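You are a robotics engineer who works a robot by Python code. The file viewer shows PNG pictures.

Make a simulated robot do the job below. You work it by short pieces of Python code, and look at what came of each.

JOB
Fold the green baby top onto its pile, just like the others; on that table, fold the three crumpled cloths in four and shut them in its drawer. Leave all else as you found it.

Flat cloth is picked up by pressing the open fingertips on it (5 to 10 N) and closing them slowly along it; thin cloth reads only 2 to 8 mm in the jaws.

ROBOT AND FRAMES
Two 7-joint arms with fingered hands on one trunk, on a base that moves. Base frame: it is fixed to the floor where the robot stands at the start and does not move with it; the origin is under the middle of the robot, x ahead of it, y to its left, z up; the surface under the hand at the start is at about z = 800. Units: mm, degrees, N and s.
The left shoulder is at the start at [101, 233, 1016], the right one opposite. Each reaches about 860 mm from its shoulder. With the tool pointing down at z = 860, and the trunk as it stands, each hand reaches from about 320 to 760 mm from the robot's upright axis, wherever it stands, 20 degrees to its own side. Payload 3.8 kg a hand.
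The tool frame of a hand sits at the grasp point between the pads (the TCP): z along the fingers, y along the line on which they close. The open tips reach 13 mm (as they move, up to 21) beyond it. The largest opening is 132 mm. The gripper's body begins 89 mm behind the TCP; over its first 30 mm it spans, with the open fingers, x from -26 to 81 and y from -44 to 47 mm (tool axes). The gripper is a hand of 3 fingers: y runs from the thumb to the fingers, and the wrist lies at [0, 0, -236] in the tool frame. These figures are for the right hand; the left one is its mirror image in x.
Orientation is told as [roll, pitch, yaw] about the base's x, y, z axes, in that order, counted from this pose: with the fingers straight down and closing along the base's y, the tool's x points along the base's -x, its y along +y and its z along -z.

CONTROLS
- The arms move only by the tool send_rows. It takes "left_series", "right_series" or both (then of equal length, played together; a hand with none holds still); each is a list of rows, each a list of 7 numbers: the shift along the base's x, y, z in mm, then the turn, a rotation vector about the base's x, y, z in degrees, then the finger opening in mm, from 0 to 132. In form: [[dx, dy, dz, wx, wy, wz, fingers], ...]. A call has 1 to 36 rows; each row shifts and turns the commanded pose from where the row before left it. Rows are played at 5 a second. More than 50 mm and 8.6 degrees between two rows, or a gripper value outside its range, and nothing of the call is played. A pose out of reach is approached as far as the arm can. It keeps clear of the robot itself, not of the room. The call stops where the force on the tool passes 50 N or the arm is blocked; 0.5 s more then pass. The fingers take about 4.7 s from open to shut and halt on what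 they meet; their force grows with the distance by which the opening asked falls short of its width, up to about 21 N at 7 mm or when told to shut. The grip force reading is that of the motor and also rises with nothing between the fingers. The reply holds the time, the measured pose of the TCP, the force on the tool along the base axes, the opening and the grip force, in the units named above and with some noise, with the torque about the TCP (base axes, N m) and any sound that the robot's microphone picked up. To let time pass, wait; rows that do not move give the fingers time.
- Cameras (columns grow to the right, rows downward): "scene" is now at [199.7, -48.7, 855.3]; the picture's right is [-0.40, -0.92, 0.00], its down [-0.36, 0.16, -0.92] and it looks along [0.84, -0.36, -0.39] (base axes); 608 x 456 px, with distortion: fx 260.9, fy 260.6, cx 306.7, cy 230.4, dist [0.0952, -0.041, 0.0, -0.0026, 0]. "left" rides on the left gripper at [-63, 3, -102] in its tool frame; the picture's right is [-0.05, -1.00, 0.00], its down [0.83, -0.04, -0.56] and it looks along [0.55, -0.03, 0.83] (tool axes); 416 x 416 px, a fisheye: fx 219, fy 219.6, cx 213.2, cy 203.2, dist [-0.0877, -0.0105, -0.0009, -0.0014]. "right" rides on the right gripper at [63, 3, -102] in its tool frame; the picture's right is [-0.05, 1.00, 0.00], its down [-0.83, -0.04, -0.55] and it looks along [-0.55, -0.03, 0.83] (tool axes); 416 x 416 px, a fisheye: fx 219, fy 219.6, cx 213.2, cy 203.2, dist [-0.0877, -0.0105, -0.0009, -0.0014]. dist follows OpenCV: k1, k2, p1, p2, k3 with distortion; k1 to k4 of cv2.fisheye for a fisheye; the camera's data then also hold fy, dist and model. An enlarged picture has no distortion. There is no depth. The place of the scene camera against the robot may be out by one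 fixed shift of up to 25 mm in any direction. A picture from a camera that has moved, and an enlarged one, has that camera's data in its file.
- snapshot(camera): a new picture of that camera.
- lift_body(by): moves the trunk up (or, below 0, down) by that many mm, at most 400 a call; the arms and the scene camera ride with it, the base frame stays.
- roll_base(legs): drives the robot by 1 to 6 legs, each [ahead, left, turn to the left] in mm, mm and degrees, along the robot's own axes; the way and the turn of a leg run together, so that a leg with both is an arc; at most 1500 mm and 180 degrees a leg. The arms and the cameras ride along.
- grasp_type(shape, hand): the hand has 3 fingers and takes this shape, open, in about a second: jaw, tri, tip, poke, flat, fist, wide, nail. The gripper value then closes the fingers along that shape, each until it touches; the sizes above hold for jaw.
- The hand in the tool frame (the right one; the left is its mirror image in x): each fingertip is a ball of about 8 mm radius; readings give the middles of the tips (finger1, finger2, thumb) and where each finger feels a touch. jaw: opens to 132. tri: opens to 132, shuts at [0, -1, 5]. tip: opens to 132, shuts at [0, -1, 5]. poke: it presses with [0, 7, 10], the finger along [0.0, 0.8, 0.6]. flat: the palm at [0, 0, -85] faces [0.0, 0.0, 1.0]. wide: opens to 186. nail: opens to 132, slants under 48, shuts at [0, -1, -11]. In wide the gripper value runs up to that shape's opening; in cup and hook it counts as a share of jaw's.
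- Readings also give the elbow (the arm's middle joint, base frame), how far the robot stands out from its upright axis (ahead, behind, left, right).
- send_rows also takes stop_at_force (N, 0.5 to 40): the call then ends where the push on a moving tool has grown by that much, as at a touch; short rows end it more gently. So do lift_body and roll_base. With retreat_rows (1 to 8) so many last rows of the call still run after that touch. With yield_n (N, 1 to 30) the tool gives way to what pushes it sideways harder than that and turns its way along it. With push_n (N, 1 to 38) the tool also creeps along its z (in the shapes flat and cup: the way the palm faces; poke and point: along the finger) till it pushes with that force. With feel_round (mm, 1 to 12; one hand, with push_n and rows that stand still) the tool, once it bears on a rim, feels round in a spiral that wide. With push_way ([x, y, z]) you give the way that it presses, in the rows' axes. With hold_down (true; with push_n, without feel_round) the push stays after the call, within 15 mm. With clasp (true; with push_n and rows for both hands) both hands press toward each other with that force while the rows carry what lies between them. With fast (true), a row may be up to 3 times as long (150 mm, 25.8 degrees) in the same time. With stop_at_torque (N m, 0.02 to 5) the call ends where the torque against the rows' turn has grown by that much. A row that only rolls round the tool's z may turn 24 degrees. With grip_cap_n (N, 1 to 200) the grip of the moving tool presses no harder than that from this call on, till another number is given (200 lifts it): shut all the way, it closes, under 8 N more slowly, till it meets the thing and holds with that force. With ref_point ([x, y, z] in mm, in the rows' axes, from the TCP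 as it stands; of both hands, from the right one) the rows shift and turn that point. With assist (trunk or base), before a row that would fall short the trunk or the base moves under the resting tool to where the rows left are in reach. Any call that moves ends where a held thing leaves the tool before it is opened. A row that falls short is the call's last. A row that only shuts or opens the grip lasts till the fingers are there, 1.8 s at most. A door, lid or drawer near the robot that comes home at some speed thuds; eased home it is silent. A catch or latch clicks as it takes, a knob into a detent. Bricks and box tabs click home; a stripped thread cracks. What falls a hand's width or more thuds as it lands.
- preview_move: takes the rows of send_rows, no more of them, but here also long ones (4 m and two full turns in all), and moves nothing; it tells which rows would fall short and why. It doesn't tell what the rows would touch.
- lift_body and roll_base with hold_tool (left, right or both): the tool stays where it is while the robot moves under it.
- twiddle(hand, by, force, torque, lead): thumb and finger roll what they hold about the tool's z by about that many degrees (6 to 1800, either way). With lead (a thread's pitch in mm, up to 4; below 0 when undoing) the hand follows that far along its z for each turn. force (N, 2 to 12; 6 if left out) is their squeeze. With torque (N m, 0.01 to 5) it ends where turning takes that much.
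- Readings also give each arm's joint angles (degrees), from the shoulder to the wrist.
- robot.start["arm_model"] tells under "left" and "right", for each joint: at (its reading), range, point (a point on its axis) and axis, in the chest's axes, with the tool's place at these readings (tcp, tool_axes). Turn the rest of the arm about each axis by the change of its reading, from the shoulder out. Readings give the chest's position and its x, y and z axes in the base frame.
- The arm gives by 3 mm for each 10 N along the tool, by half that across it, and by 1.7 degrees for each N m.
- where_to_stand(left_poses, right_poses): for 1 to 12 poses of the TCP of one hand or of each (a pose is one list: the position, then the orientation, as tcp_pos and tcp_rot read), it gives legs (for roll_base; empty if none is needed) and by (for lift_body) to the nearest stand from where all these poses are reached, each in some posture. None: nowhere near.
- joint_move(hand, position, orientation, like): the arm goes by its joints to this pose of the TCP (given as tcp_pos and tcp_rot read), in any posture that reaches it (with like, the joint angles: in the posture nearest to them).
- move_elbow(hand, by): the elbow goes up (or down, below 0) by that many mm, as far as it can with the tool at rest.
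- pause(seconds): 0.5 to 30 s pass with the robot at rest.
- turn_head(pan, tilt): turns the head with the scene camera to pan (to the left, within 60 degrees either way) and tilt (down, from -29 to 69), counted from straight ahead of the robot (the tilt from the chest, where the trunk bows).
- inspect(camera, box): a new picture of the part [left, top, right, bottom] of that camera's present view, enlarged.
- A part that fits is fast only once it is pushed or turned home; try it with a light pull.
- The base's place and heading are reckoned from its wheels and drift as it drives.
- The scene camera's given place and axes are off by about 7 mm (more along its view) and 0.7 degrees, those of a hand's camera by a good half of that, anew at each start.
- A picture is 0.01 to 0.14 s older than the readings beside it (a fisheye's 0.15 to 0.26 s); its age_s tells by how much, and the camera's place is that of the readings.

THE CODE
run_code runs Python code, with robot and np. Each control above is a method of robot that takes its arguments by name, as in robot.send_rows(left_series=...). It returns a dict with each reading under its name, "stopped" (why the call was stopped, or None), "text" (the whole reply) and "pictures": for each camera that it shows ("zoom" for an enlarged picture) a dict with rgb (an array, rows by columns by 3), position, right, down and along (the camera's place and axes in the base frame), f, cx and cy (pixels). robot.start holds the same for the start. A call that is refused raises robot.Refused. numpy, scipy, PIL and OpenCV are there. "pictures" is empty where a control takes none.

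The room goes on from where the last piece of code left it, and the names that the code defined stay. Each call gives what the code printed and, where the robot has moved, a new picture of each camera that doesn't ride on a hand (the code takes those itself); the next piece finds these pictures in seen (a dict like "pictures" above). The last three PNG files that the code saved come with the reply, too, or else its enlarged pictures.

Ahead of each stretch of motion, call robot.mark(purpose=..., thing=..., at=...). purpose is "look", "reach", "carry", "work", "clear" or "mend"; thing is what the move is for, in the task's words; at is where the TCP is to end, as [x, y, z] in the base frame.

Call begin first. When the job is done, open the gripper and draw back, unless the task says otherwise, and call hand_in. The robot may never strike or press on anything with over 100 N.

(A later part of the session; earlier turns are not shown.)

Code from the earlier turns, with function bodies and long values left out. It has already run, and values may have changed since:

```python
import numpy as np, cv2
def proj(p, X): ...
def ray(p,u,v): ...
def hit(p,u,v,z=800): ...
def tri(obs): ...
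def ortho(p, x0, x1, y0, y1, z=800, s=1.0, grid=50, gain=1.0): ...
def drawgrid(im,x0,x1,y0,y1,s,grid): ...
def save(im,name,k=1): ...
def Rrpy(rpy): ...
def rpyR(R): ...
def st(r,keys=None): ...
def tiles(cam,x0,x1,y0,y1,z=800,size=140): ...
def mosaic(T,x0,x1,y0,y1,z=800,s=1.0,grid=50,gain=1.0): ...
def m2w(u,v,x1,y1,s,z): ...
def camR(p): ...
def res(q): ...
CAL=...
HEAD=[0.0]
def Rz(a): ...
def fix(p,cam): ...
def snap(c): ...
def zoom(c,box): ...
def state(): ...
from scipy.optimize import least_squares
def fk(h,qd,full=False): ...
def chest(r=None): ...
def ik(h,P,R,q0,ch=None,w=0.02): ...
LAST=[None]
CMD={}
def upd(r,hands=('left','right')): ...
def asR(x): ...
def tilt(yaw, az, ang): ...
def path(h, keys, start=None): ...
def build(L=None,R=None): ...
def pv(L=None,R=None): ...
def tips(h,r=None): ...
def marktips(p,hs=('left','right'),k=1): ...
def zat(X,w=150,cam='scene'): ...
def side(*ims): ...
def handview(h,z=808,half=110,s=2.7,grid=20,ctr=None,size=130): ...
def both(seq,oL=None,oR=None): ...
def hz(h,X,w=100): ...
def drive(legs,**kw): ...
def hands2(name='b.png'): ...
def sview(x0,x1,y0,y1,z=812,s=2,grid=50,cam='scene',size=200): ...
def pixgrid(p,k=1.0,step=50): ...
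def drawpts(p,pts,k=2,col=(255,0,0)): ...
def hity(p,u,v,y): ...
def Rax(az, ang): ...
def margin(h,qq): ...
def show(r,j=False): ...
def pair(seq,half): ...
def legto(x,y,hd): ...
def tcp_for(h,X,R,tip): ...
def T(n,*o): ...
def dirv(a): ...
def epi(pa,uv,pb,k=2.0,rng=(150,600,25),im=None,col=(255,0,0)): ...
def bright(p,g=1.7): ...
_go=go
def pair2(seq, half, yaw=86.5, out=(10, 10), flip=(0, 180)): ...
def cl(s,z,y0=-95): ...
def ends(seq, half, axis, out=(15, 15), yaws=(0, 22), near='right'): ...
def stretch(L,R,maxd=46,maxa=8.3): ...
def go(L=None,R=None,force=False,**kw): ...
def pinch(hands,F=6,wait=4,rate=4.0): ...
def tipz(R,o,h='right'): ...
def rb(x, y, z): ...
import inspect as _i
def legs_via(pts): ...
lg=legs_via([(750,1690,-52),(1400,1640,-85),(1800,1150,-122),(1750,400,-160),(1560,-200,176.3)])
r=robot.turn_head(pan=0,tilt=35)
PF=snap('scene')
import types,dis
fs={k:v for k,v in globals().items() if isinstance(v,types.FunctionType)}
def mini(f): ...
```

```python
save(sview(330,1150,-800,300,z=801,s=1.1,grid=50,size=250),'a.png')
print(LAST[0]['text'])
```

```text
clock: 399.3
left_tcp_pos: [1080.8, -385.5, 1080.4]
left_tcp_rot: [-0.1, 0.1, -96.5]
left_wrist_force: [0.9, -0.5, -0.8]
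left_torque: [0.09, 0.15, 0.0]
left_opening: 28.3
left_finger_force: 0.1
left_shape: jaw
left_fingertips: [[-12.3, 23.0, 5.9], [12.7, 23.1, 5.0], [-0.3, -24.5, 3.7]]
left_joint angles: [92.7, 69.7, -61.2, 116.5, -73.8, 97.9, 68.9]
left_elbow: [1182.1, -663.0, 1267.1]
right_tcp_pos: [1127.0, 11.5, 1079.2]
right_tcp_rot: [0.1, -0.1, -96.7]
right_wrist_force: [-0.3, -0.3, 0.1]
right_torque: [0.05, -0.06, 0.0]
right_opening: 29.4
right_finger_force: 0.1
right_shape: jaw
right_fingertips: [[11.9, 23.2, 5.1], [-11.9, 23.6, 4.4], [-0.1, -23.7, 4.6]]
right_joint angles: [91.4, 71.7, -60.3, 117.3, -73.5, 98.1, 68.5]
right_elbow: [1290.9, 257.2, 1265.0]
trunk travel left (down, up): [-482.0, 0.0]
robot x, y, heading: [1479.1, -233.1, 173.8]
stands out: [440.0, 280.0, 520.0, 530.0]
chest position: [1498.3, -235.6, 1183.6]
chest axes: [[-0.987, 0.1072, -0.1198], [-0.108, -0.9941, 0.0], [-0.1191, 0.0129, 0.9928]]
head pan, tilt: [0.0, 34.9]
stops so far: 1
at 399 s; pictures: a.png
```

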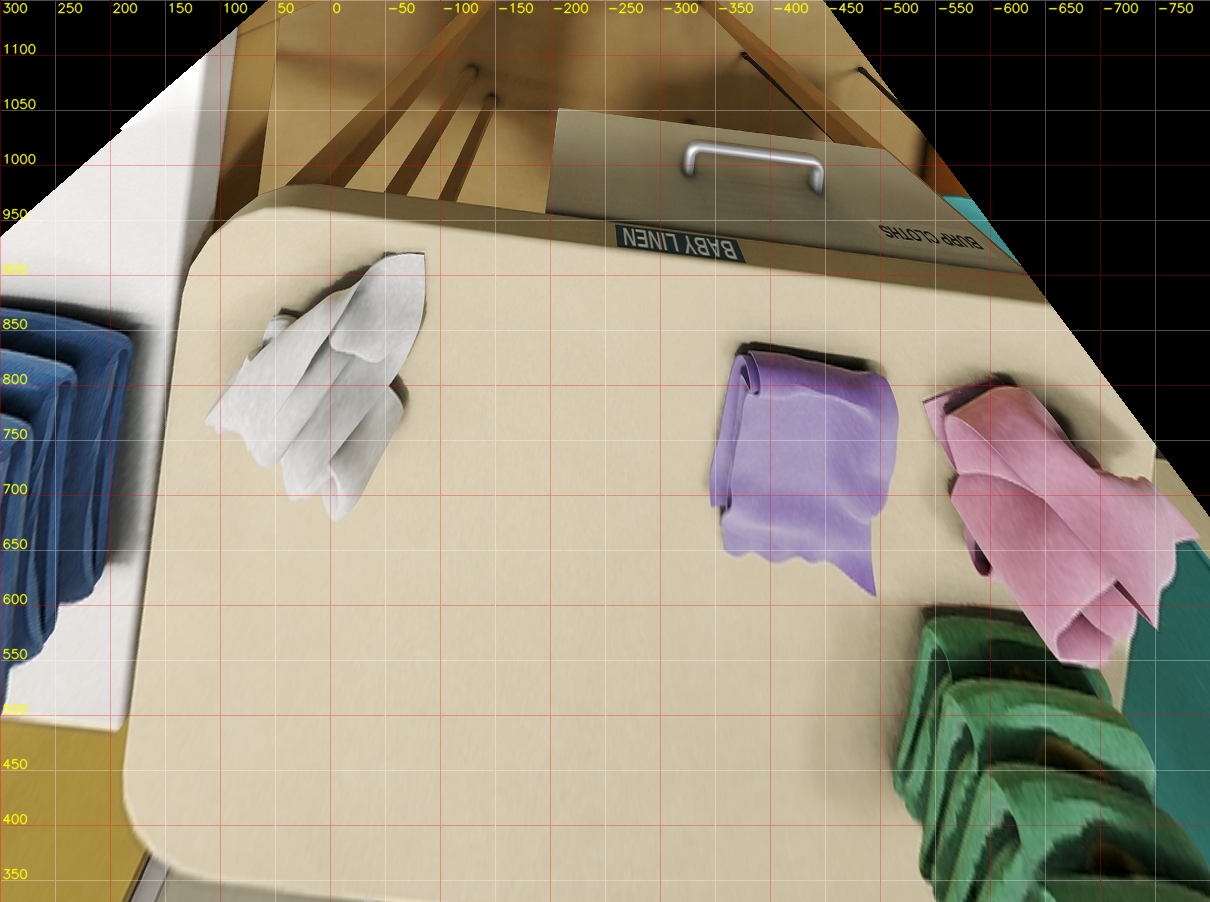

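```python
REAL=robot
class WFrame:
    Refused=REAL.Refused
    def __init__(s,ang,O):
        s.ang=ang; s.R=Rz(ang); s.O=np.array([O[0],O[1],0.]); s.start=REAL.start
    def w2b(s,X): return s.R@np.array(X,float)+s.O
    def b2w(s,X): return s.R.T@(np.array(X,float)-s.O)
    def vin(s,v): return (s.R@np.array(v,float))
    def vout(s,v): return (s.R.T@np.array(v,float))
    def pic(s,p):
        p=dict(p); p['position']=s.b2w(p['position'])
        for k in('right','down','along'): p[k]=s.vout(p[k])
        return p
    def out(s,r):
        if not isinstance(r,dict): return r
        r=dict(r)
        for k in list(r):
            v=r[k]
            if k.endswith('_tcp_pos') or k.endswith('_elbow') or k=='chest position': r[k]=np.round(s.b2w(v),1).tolist()
            elif k.endswith('_tcp_rot'): r[k]=np.round(rpyR(s.R.T@Rrpy(v)),2).tolist()
            elif k.endswith('_wrist_force') or k.endswith('_torque'): r[k]=np.round(s.vout(v),2).tolist()
            elif k=='chest axes': r[k]=[s.vout(a).tolist() for a in v]
            elif k=='robot x, y, heading':
                X=s.b2w([v[0],v[1],0]); r[k]=[round(float(X[0]),1),round(float(X[1]),1),round(float((v[2]-s.ang+180)%360-180),1)]
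            elif k=='pictures': r[k]={c:s.pic(p) for c,p in v.items()}
        return r
    def rows(s,kw):
        kw=dict(kw)
        for k in('left_series','right_series'):
            if kw.get(k) is not None:
                kw[k]=[[*map(float,np.round(s.vin(q[:3]),3)),*map(float,np.round(s.vin(q[3:6]),4)),float(q[6])] for q in kw[k]]
        for k in('push_way','ref_point'):
            if kw.get(k) is not None: kw[k]=[float(v) for v in np.round(s.vin(kw[k]),4)]
        return kw
    def send_rows(s,**kw): return s.out(REAL.send_rows(**s.rows(kw)))
    def preview_move(s,**kw): return s.out(REAL.preview_move(**s.rows(kw)))
    def mark(s,purpose,thing,at): return REAL.mark(purpose=purpose,thing=thing,at=[float(v) for v in np.round(s.w2b(at))])
    def joint_move(s,hand,position,orientation,**kw):
        return s.out(REAL.joint_move(hand=hand,position=s.w2b(position).tolist(),orientation=list(map(float,rpyR(s.R@Rrpy(orientation)))),**kw))
    def where_to_stand(s,**kw):
        kw={k:[[*s.w2b(p[:3]).tolist(),*map(float,rpyR(s.R@Rrpy(p[3:])))] for p in v] for k,v in kw.items()}
        return REAL.where_to_stand(**kw)
    def __getattr__(s,n):
        f=getattr(REAL,n)
        return lambda *a,**kw: s.out(f(*a,**kw))
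ang=172.55
O=np.array([958,0,0.])-Rz(ang)@np.array([400,-320,0.])
WR=WFrame(ang,O); 
r0=LAST[0]; robot=WR
upd(WR.out(r0)); show(LAST[0],True); print(LAST[0]['robot x, y, heading'],HEAD,CMD)
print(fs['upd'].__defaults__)
save(sview(300,1080,-560,560,z=801,s=1.1,grid=50,size=250),'a.png')
```

```text
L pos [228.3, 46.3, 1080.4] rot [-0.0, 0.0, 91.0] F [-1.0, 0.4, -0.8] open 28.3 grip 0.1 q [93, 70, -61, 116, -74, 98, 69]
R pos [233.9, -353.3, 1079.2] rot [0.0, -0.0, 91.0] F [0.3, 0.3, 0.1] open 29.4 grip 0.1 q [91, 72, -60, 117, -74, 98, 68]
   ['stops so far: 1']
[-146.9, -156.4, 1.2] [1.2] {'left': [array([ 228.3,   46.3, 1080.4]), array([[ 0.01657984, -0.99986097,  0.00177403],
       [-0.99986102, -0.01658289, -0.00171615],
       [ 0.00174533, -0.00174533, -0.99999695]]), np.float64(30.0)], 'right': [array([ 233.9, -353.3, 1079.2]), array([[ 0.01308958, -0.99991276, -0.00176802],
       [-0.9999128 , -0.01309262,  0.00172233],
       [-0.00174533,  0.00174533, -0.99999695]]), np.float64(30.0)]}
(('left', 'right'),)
at 399 s; pictures: a.png
```

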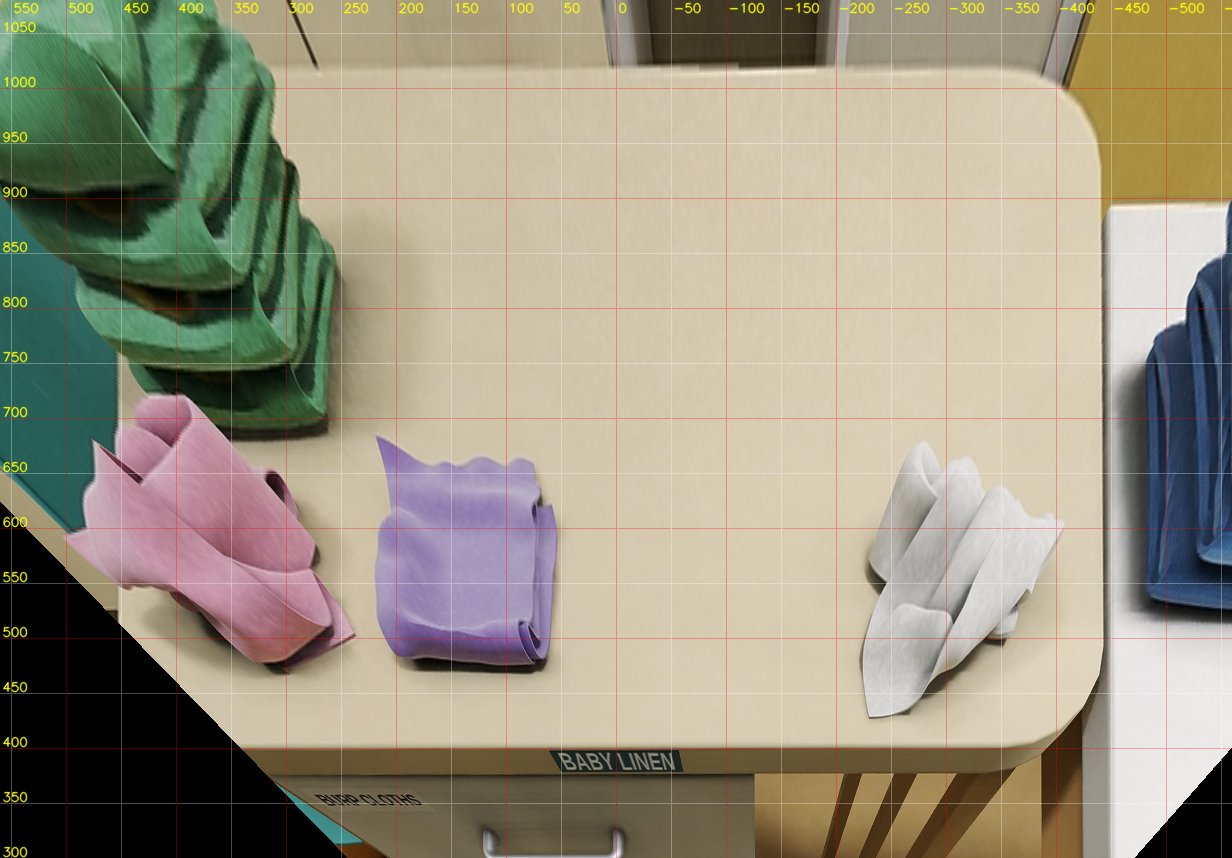

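```python
print(type(robot))
robot=WR
zg=zat([540,-300,815],110); zp=zat([560,350,820],130)
save(zg['rgb'],'a.png',2); save(zp['rgb'],'b.png',2); save(zat([560,130,810],130)['rgb'],'c.png',2)
```

```text
<class '__main__.Robot'>
at 399 s; pictures: a.png, b.png, c.png
```

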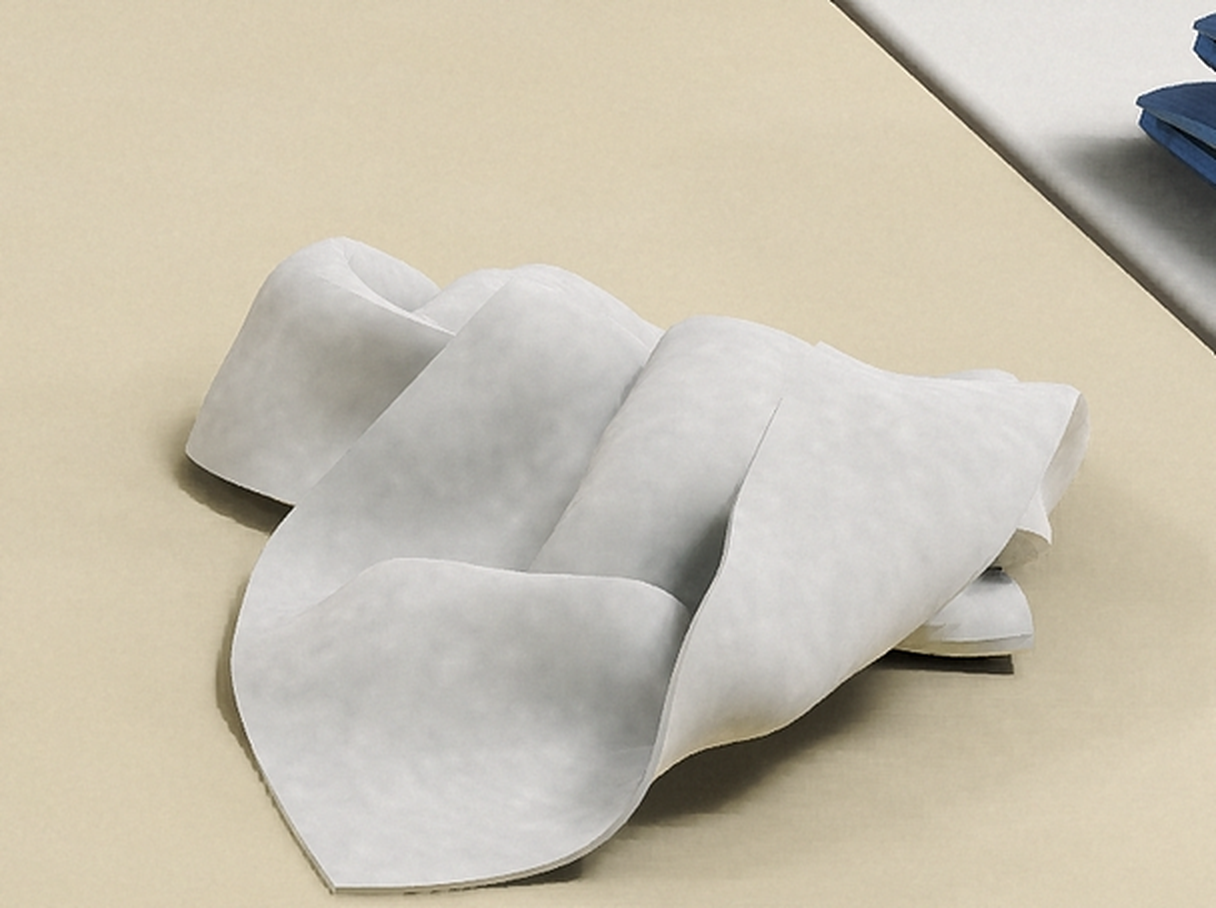

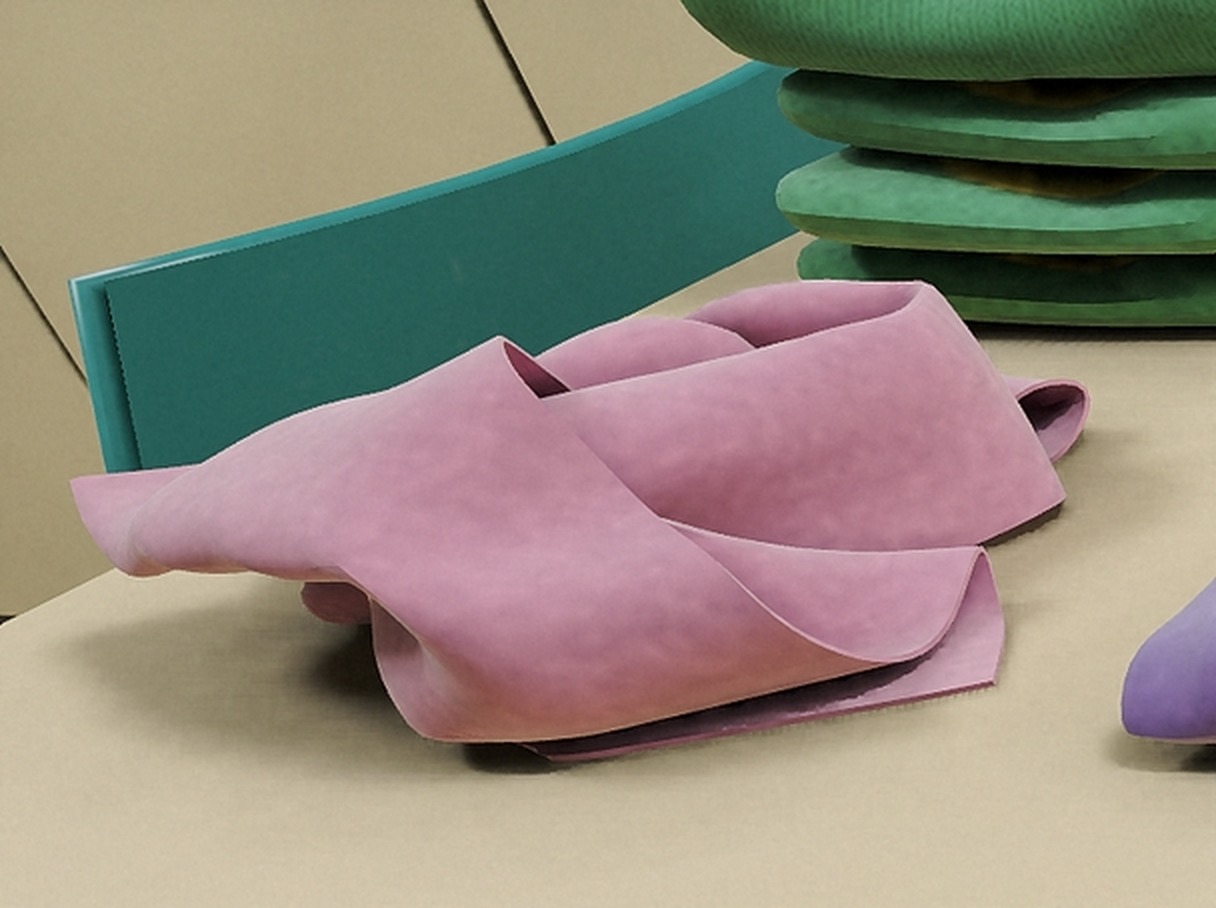

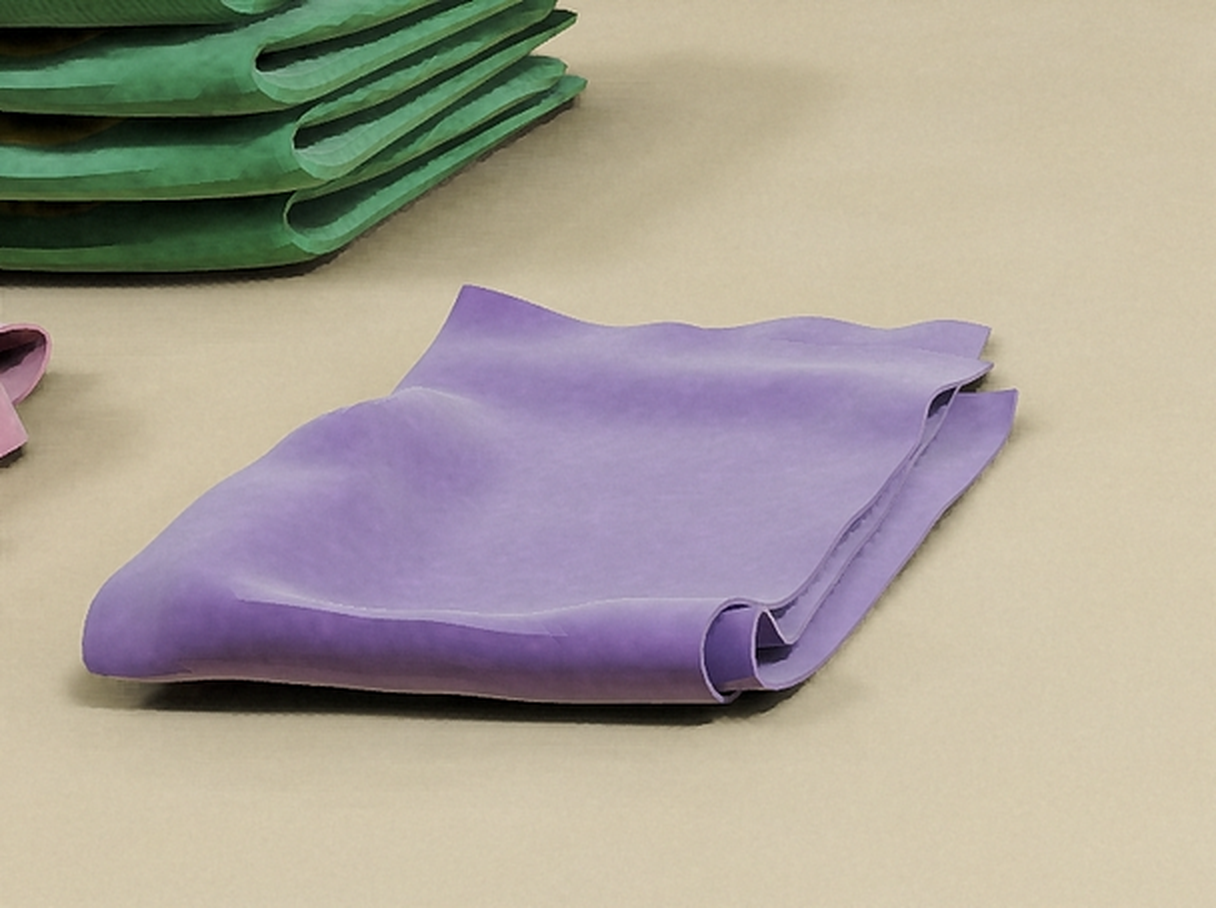

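```python
print(robot is REAL)
def _w(f):
    def g(*a,**k):
        globals()['robot']=WR
        return f(*a,**k)
    g.__name__=f.__name__; return g
snap,zoom,_go,pv,drive=[_w(f) for f in (snap,zoom,_go,pv,drive)]
robot=WR
ZG0=zg; ZP0=zp
WR.mark('reach','grey cloth',[395,-365,1080])
r=drive([legto(15,-165,0)])
r=WR.turn_head(pan=0,tilt=45); upd(r)
G1=zat([540,-300,815],190); G2=hz('right',[540,-300,815],130); G3=hz('left',[540,-300,815],100)
save(pixgrid(G1,2),'a.png'); save(side(pixgrid(bright(G2,1.5),1.8),pixgrid(G3,1.8)),'b.png')
```

```text
True
L pos [391.6, 31.0, 1081.1] rot [-0.0, 0.0, 90.0] F [-1.0, 0.8, -0.5] open 28.3 grip 0.0 
R pos [389.5, -368.5, 1079.9] rot [0.0, -0.0, 90.0] F [0.1, 0.0, 0.1] open 29.4 grip 0.1 
   ['stops so far: 1']
base [14.5, -162.7, 0.0] [440.0, 280.0, 520.0, 530.0]
at 402 s; pictures: scene, a.png, b.png
```

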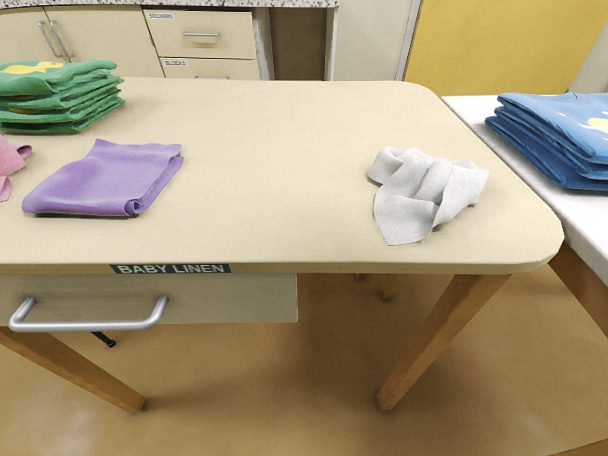

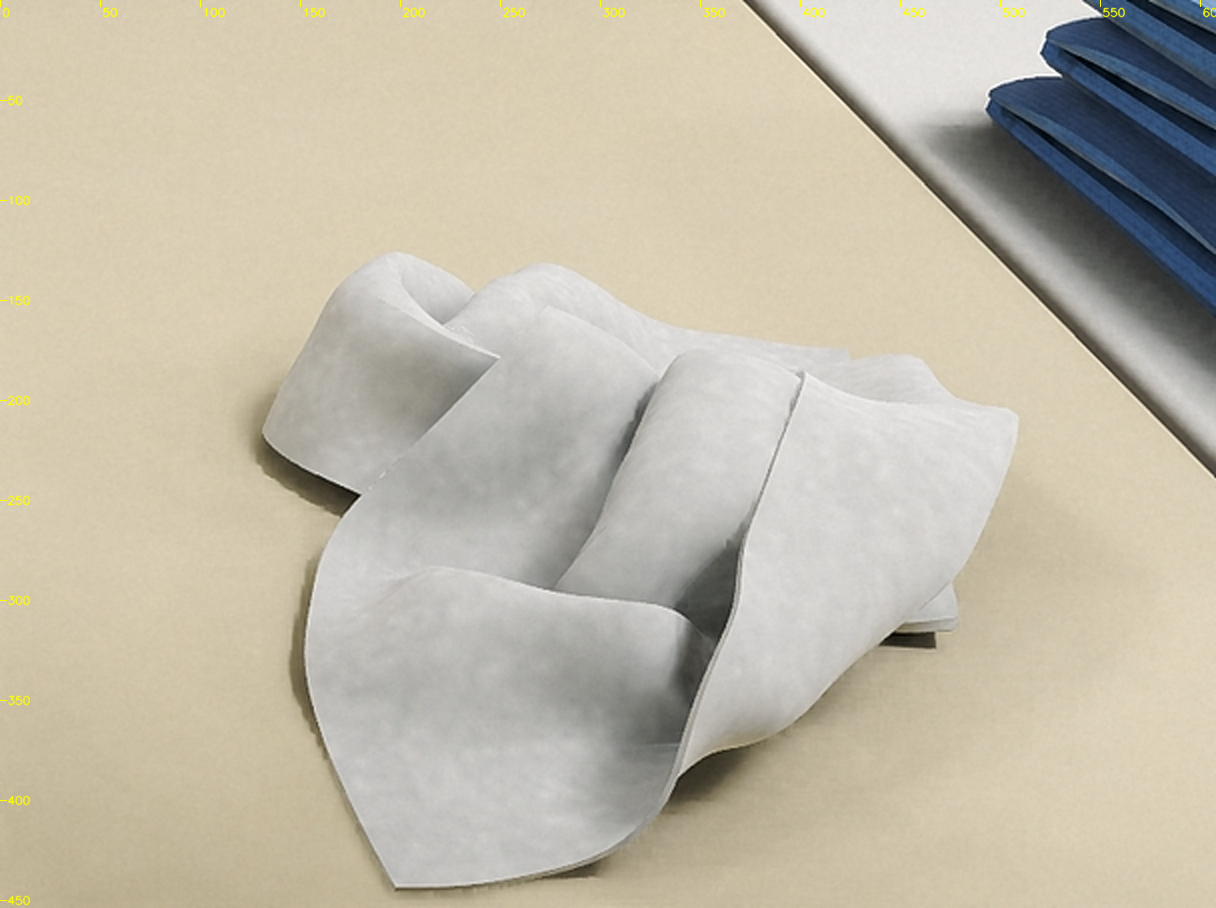

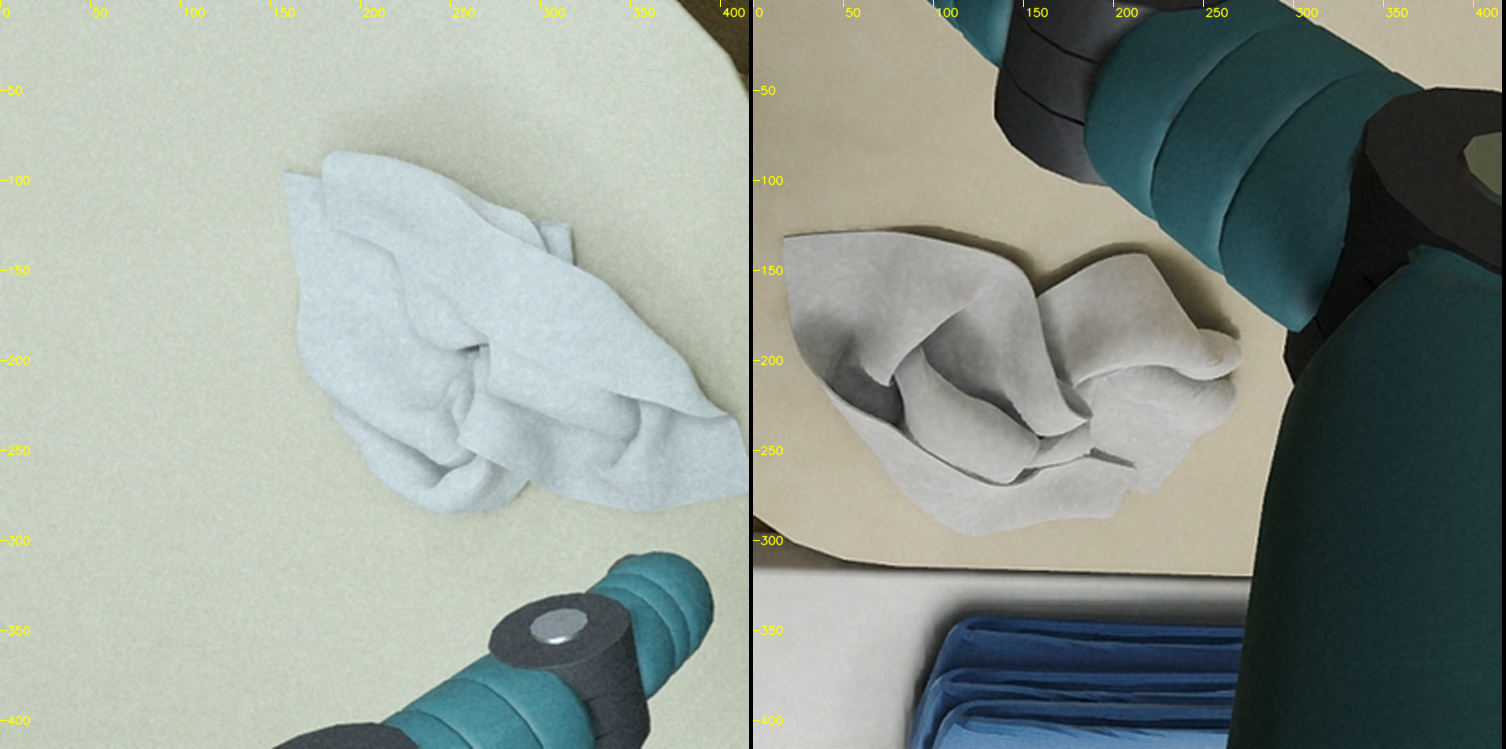

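```python
robot=WR
def avgz(cam,X,w,n=4):
    ps=[zat(X,w,cam) for _ in range(n)]; p=dict(ps[0]); p['rgb']=np.mean([q['rgb'].astype(float) for q in ps],0); return p
def contrast(p,lo=1,hi=99.7,g=1.0):
    p=dict(p); a=p['rgb'].astype(float); l,h=np.percentile(a,[lo,hi]); p['rgb']=(255*np.clip((a-l)/(h-l),0,1)**g).astype(np.uint8); return p
G2=contrast(avgz('right',[535,-300,815],100),0.5,99.9,2.0); G3=contrast(avgz('left',[535,-300,815],70),5,99.9,1.3)
save(pixgrid(G2,2.5),'a.png'); save(pixgrid(G3,2.5),'b.png')
```

```text
at 402 s; pictures: a.png, b.png
```

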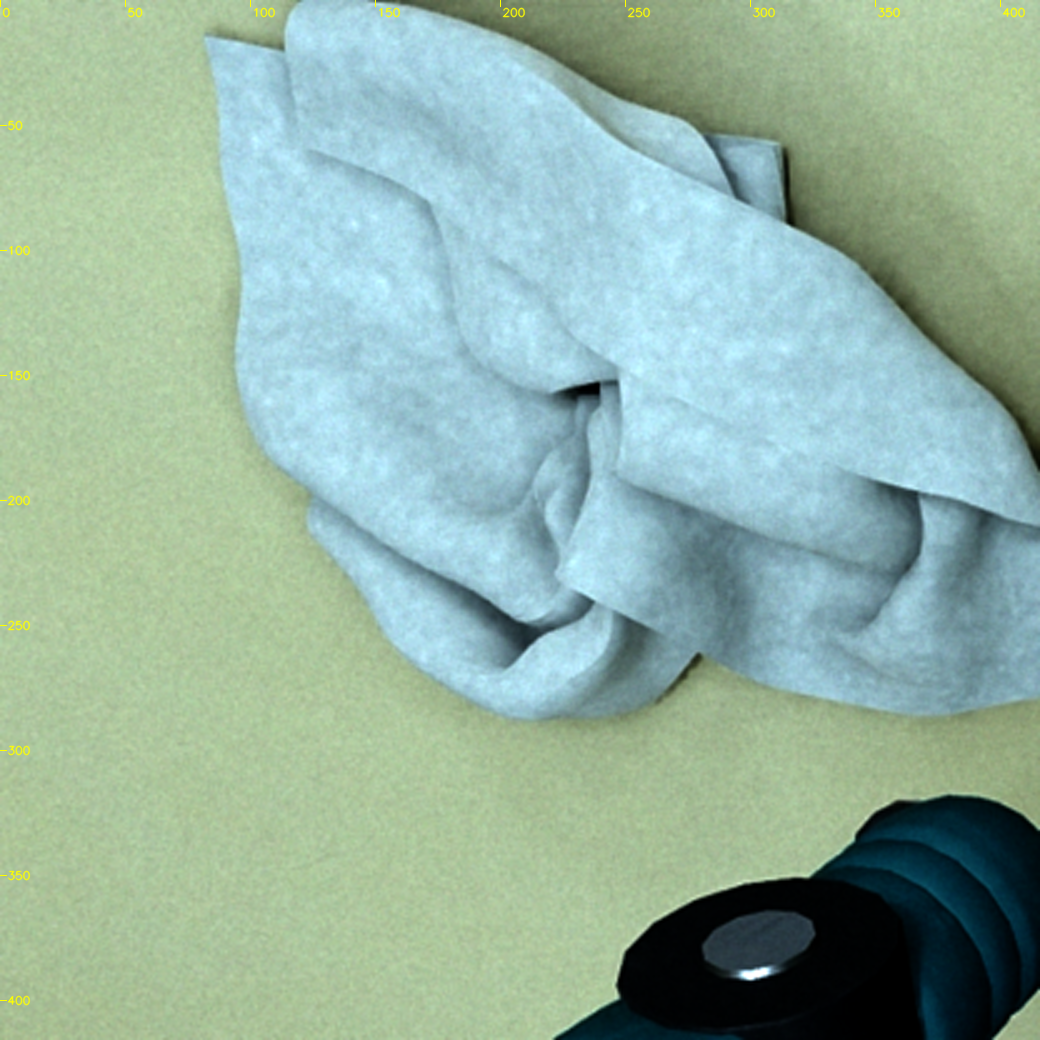

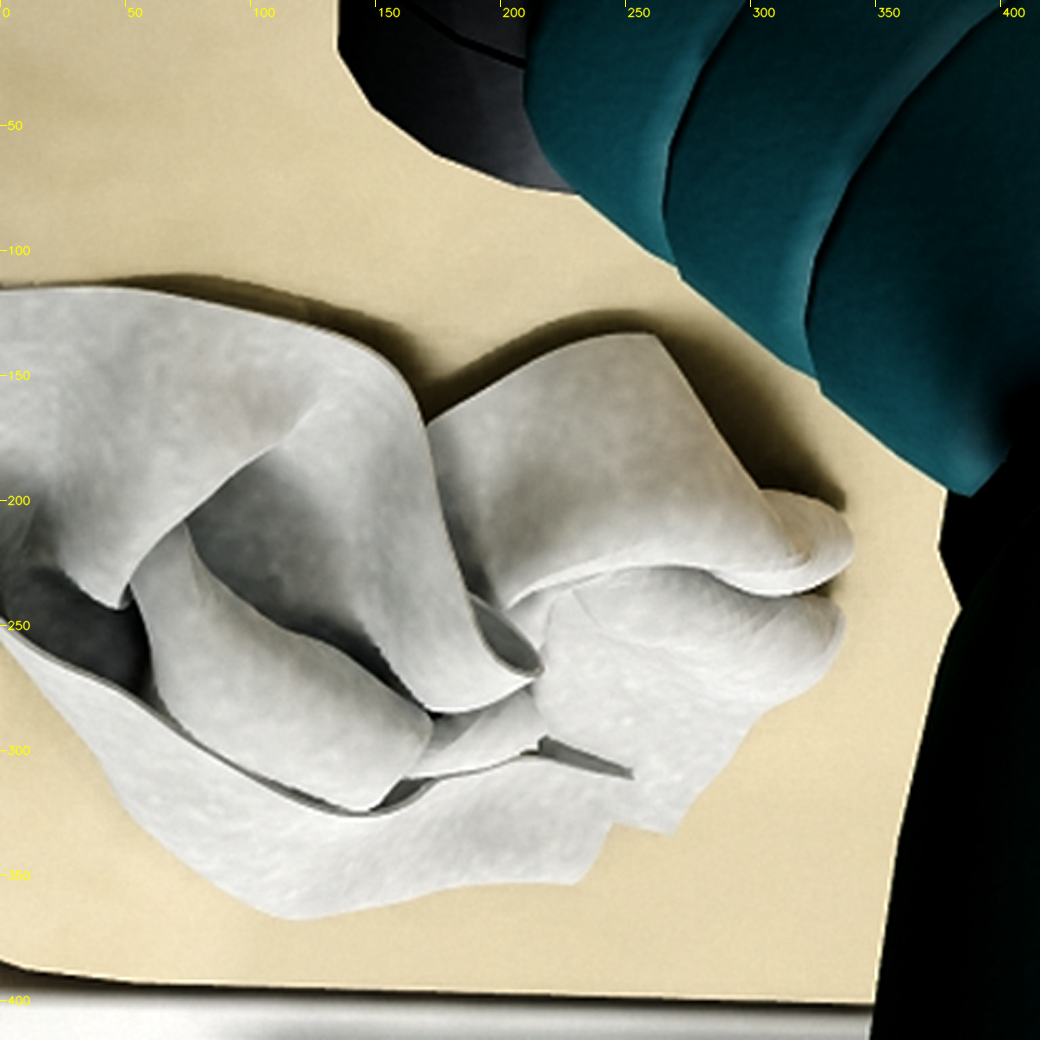

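```python
robot=WR
G4=hz('left',[535,-300,815],100)
A=T('A',(G1,197.5,443.5),(G3 ,-30,117)) if False else hit(G1,197.5,443,803); print('A',A.round(1))
gl=hz('left',[470,-240,805],60); gr=hz('right',[470,-240,805],70); gs=zat([470,-240,805],100)
C=T('C',(G1,131,218),(G3,262,134))
T('loop',(G1,273,153),(G3,217,269),(G2,222,231))
T('edge mid',(G1,180,247),(G3,170,171))
T('Cd top',(G1,198,127),(G3,315,225))
print('D',hit(G2,82,15,803).round(1),'B',hit(G2,312,58,806).round(1))
save(side(pixgrid(gl,1.2),pixgrid(contrast(gr),1.2),pixgrid(gs,1.1)),'a.png')
save(sview(390,700,-440,-160,z=803,s=3,grid=20,size=100),'b.png')
```

```text
A [ 425.7 -229.   803. ]
C [ 546.2 -230.7  827.9] [13.7, 13.7]
loop [ 546.  -302.1  843.6] [23.8, 12.7, 15.8]
edge mid [ 505.6 -241.   841.4] [13.9, 13.9]
Cd top [ 569.3 -257.   856.3] [11.9, 11.9]
D [ 594.4 -419.2  803. ] B [ 482.3 -393.1  806. ]
at 402 s; pictures: a.png, b.png
```

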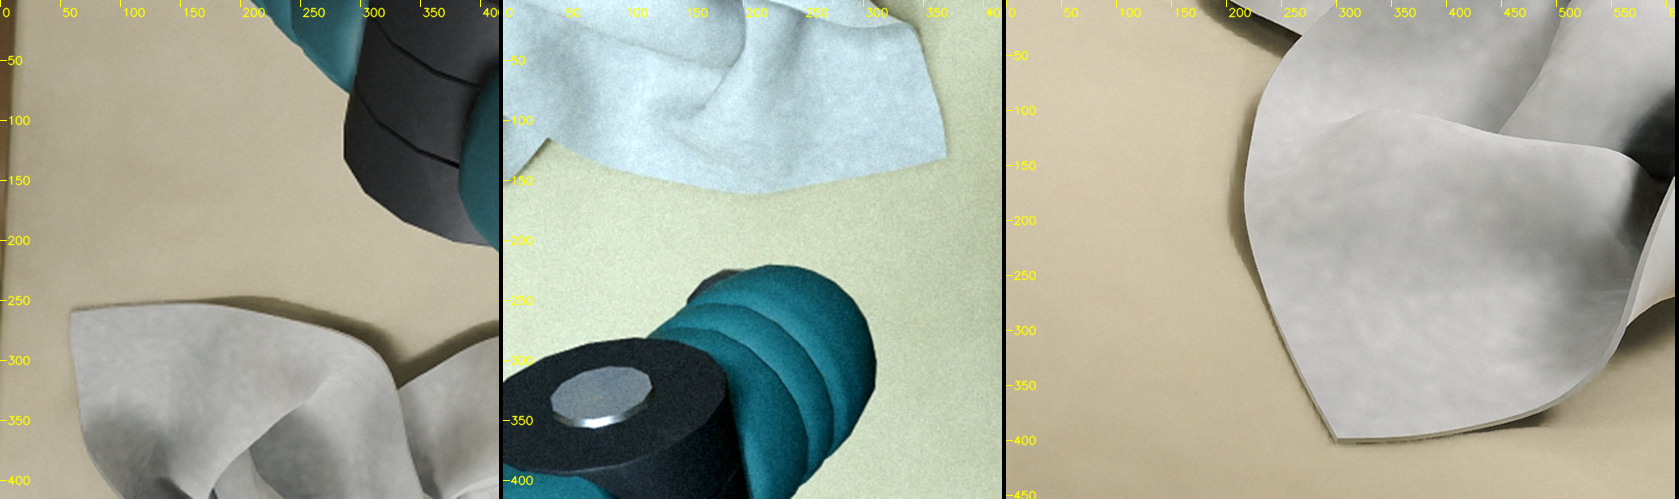

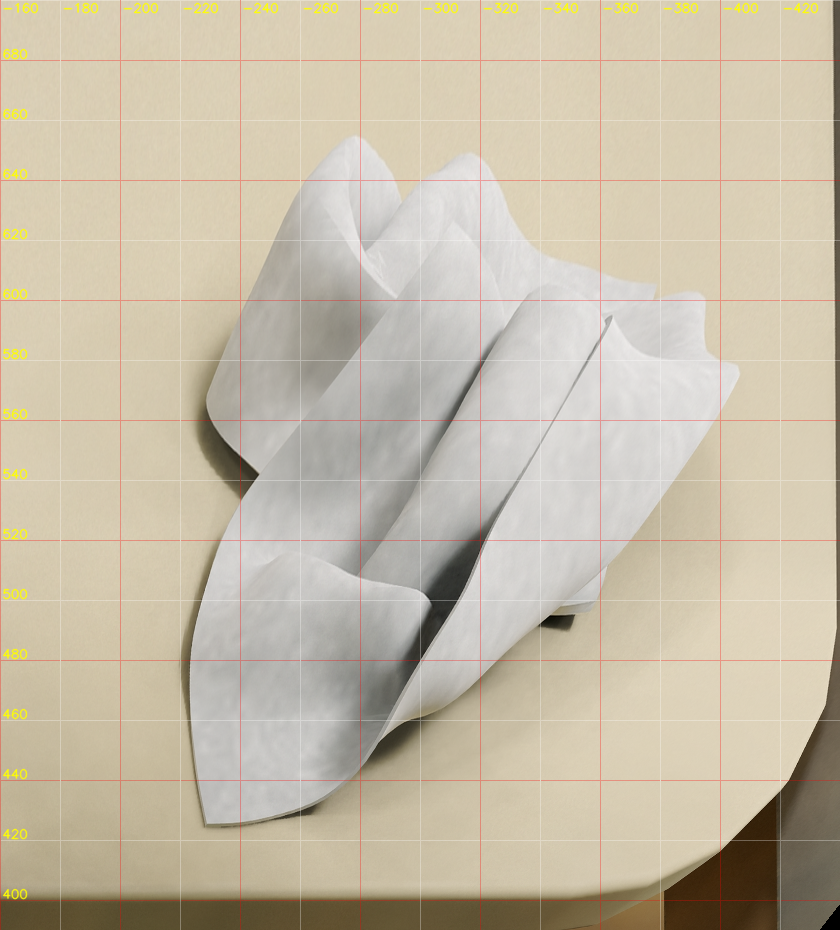

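```python
robot=WR
print('A', hit(gs,300,397,804).round(1), hit(gl,58,259,804).round(1), hit(gr,369,129,804).round(1))
print('D', hit(G1,425,175,804).round(1), hit(G3,268,333,804).round(1), hit(G2,82,15,804).round(1))
ps=zat([610,70,810],70); pl_=hz('left',[610,30,810],70); pr_=hz('right',[610,30,810],50)
save(side(pixgrid(ps,1.1),pixgrid(pl_,1.2),pixgrid(contrast(pr_),1.2)),'a.png')
hs=zat([350,115,700],200); hl=hz('left',[350,70,700],120); hr=hz('right',[350,70,700],80)
save(side(pixgrid(hs,1.1),pixgrid(hl,1.2),pixgrid(contrast(hr),1.2)),'b.png')
```

```text
A [ 424.8 -228.5  804. ] [ 422.1 -269.2  804. ] [ 417.1 -271.7  804. ]
D [ 602.6 -378.3  804. ] [ 602.2 -420.7  804. ] [ 593.8 -419.3  804. ]
at 402 s; pictures: a.png, b.png
```

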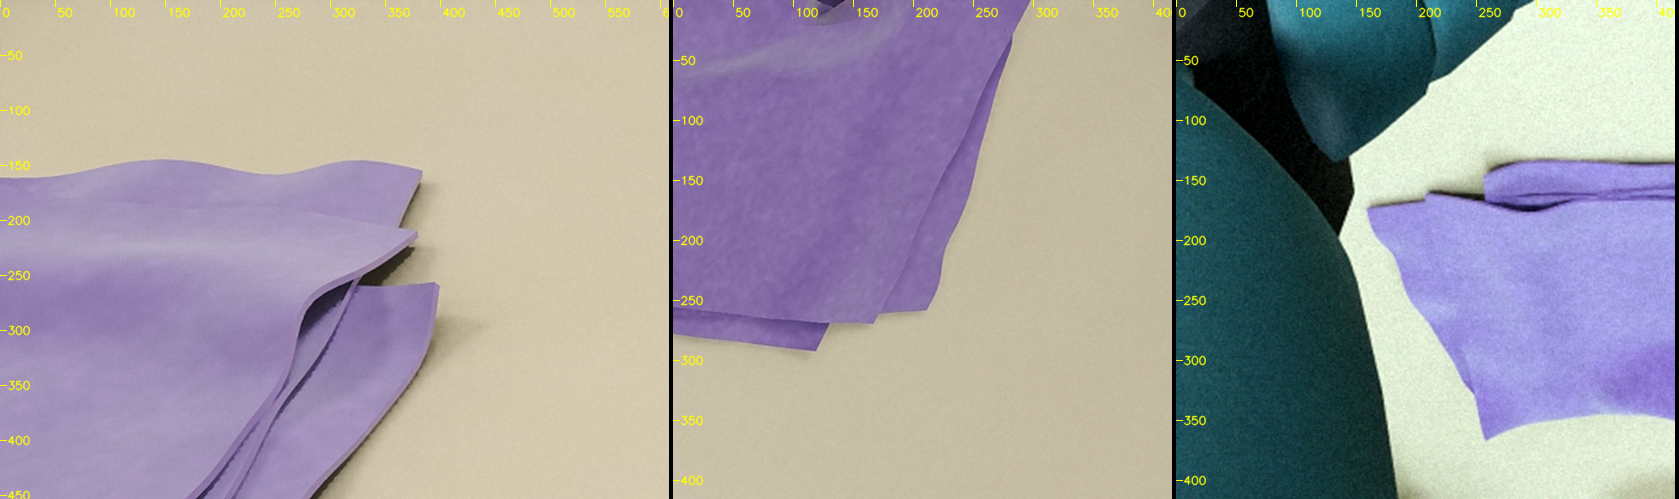

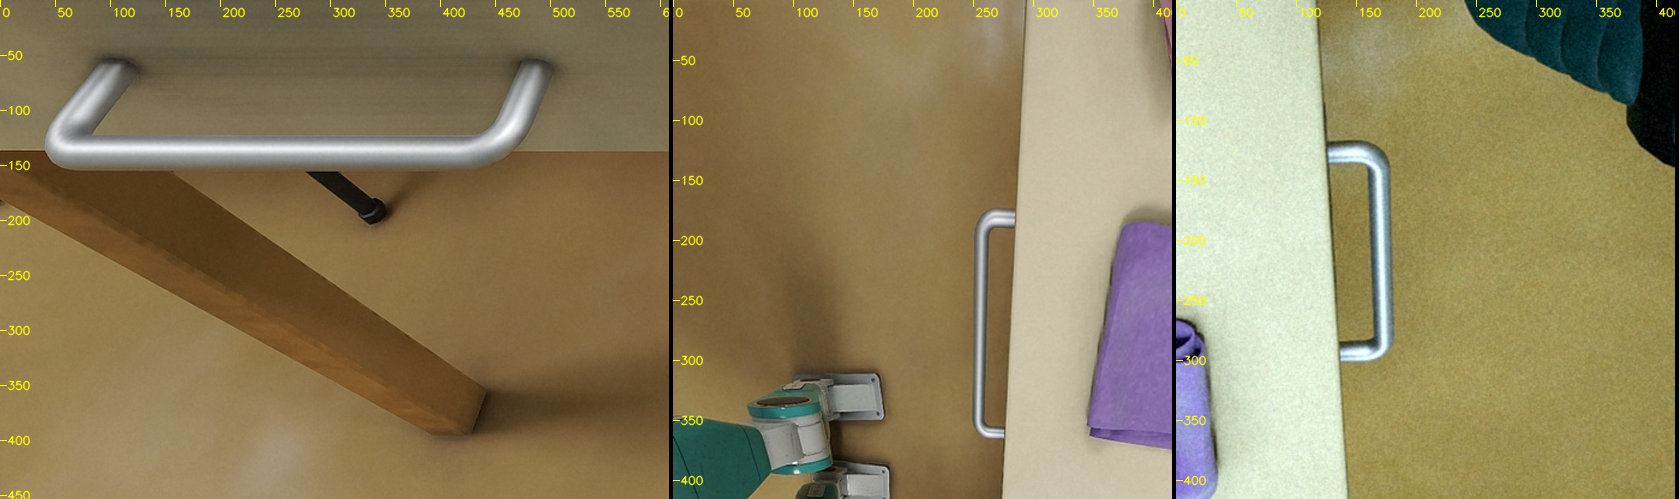

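```python
robot=WR
OB={'A':[('s',gs,300,397),('l',gl,58,259),('r',gr,369,129)],
'D':[('s',G1,425,175),('l',G3,268,333),('r',G2,82,15)],
'C':[('s',G1,131,218),('l',G3,262,134)],
'P2':[('s',ps,383,156),('l',pl_,119,292),('r',pr_,159,174)],
'P1':[('s',ps,378,212),('l',pl_,166,269),('r',pr_,208,161)],
'P4':[('s',ps,398,259),('l',pl_,210,258)],
'H1':[('s',hs,448,132),('l',hl,259,357),('r',hr,169,129)],
'H2':[('s',hs,58,132),('l',hl,260,184),('r',hr,170,289)]}
def sh(p,d): q=dict(p); q['position']=p['position']+d; return q
def resid(q,ret=False):
    d={'s':q[:3],'r':q[3:6],'l':np.zeros(3)}; out=[];Xs={}
    for n,ob in OB.items():
        o=[(sh(p,d[c]),u,v) for c,p,u,v in ob]; X,e=tri(o); Xs[n]=(X.round(1),e)
        for p,u,v in o:
            D=ray(p,u,v); w=X-p['position']; out+=list(w-D*(w@D))
        if n=='A': out.append((X[2]-804.5)*1.0)
    out+=list(q[3:6]*0.15)
    return Xs if ret else np.array(out)
s=least_squares(resid,np.array([0,-40,0,0,0,0.])); print(s.x.round(1))
for k,v in resid(s.x,True).items(): print(k,v)
```

```text
[  1.6 -43.3  -5.5   3.6  10.9 -11.5]
A (array([ 420.4, -267.6,  806. ]), [1.3, 1.5, 1.2])
D (array([ 593. , -411. ,  807.8]), [3.4, 6.2, 4.1])
C (array([ 566.6, -272.9,  799.7]), [2.3, 2.3])
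P2 (array([613.4,   7.3, 813.5]), [4.4, 16.2, 14.0])
P1 (array([621.2,  20.2, 800.7]), [3.0, 3.3, 4.7])
P4 (array([656.5,  29.3, 778.2]), [5.7, 5.7])
H1 (array([378.4,   1.8, 713.1]), [1.8, 2.6, 3.8])
H2 (array([378.1, 154.5, 710.1]), [2.4, 1.8, 1.4])
at 402 s; pictures: none, as the robot has not moved
```

```python
robot=WR
OB['P2'][1]=('l',pl_,210,258); OB['P4'][1]=('l',pl_,119,292)
s=least_squares(resid,np.array([0,-40,0,0,0,0.])); print(s.x.round(1))
for k,v in resid(s.x,True).items(): print(k,v)
```

```text
[ -0.8 -41.3  -1.    5.4   1.9   2.7]
A (array([ 422.4, -268.9,  804.5]), [0.2, 0.4, 0.3])
D (array([ 600.4, -417.9,  805. ]), [1.1, 1.2, 0.6])
C (array([ 565.7, -271. ,  802.6]), [1.6, 1.6])
P2 (array([646.4,  29. , 803.5]), [0.7, 1.3, 0.6])
P1 (array([623.7,  22. , 803.9]), [0.7, 1.2, 0.6])
P4 (array([598.6,   9.1, 808.4]), [0.9, 0.9])
H1 (array([378.4,   3.5, 716.1]), [0.2, 2.5, 2.4])
H2 (array([377.8, 155. , 715.7]), [0.4, 0.9, 1.1])
at 402 s; pictures: none, as the robot has not moved
```

```python
robot=WR
CAL['scene']=(CAL['scene'][0]+np.array([-0.8,-41.3,-1.0]),CAL['scene'][1])
ROFF=np.array([5.0,2,0])   # right hand truly stands this far from its told place
WR.mark('reach','grey cloth',[412,-440,1080])
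r=drive([legto(35,-235,0)])
gA=np.array([430,-272,0.])-ROFF; gC=np.array([563,-279,0.])
kL=[(12,gC+[0,20,940],20,22),(5,gC+[0,0,875],5,22)]
kR=[(12,gA+[0,-20,940],40,22),(5,gA+[0,0,875],30,22)]
print(pv(kL+[(4,gC+[0,0,812],5,22)],kR+[(4,gA+[0,0,812],30,22)])['text'][:1500])
for h,g,y in(('left',gC,5),('right',gA,30)):
    print(h,ik(h,g+[0,0,812],asR(y),LAST[0][h+'_joint angles']))
gs=zat([470,-280,805],200); save(pixgrid(gs,1.5),'a.png')
```

```text
L pos [411.3, -41.1, 1080.4] rot [-0.0, 0.0, 90.0] F [-0.3, 0.8, -0.6] open 28.3 grip 0.1 
R pos [410.3, -440.5, 1079.7] rot [0.0, -0.0, 90.0] F [0.0, 0.4, 0.3] open 29.4 grip 0.1 
   ['stops so far: 1']
base [29.5, -236.9, 0.3] [440.0, 280.0, 520.0, 530.0]
left_series 21 max step 36.3 5.8
right_series 21 max step 20.7 4.1
every row is in reach
left fingertips at the last pose, as now bent (base frame): [[778.0, -42.0, 806.0], [802.0, -43.0, 807.0], [792.0, 4.0, 808.0]]
right fingertips at the last pose, as now bent (base frame): [[947.0, -58.0, 807.0], [925.0, -68.0, 807.0], [918.0, -20.0, 808.0]]
every row is in reach
left fingertips at the last pose, as now bent (base frame): [[778.0, -42.0, 806.0], [802.0, -43.0, 807.0], [792.0, 4.0, 808.0]]
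right fingertips at the last pose, as now bent (base frame): [[947.0, -58.0, 807.0], [925.0, -68.0, 807.0], [918.0, -20.0, 808.0]]
left (array([ 86.62409975,   7.93233942, -81.5016776 ,  42.77295432,
       -93.6614927 ,  75.95413753, -33.21865382]), 0.05838438227587159, array([ 361.37517209,  -70.88464527, 1122.30054558]))
right (array([  71.52347662,   33.25214861,  -74.25560648,   99.79789156,
       -109.78131714,   84.71241078,  140.52624982]), 0.013486005093439852, array([ 348.88817512, -560.80765006, 1085.6571399 ]))
at 404 s; pictures: scene, a.png
```

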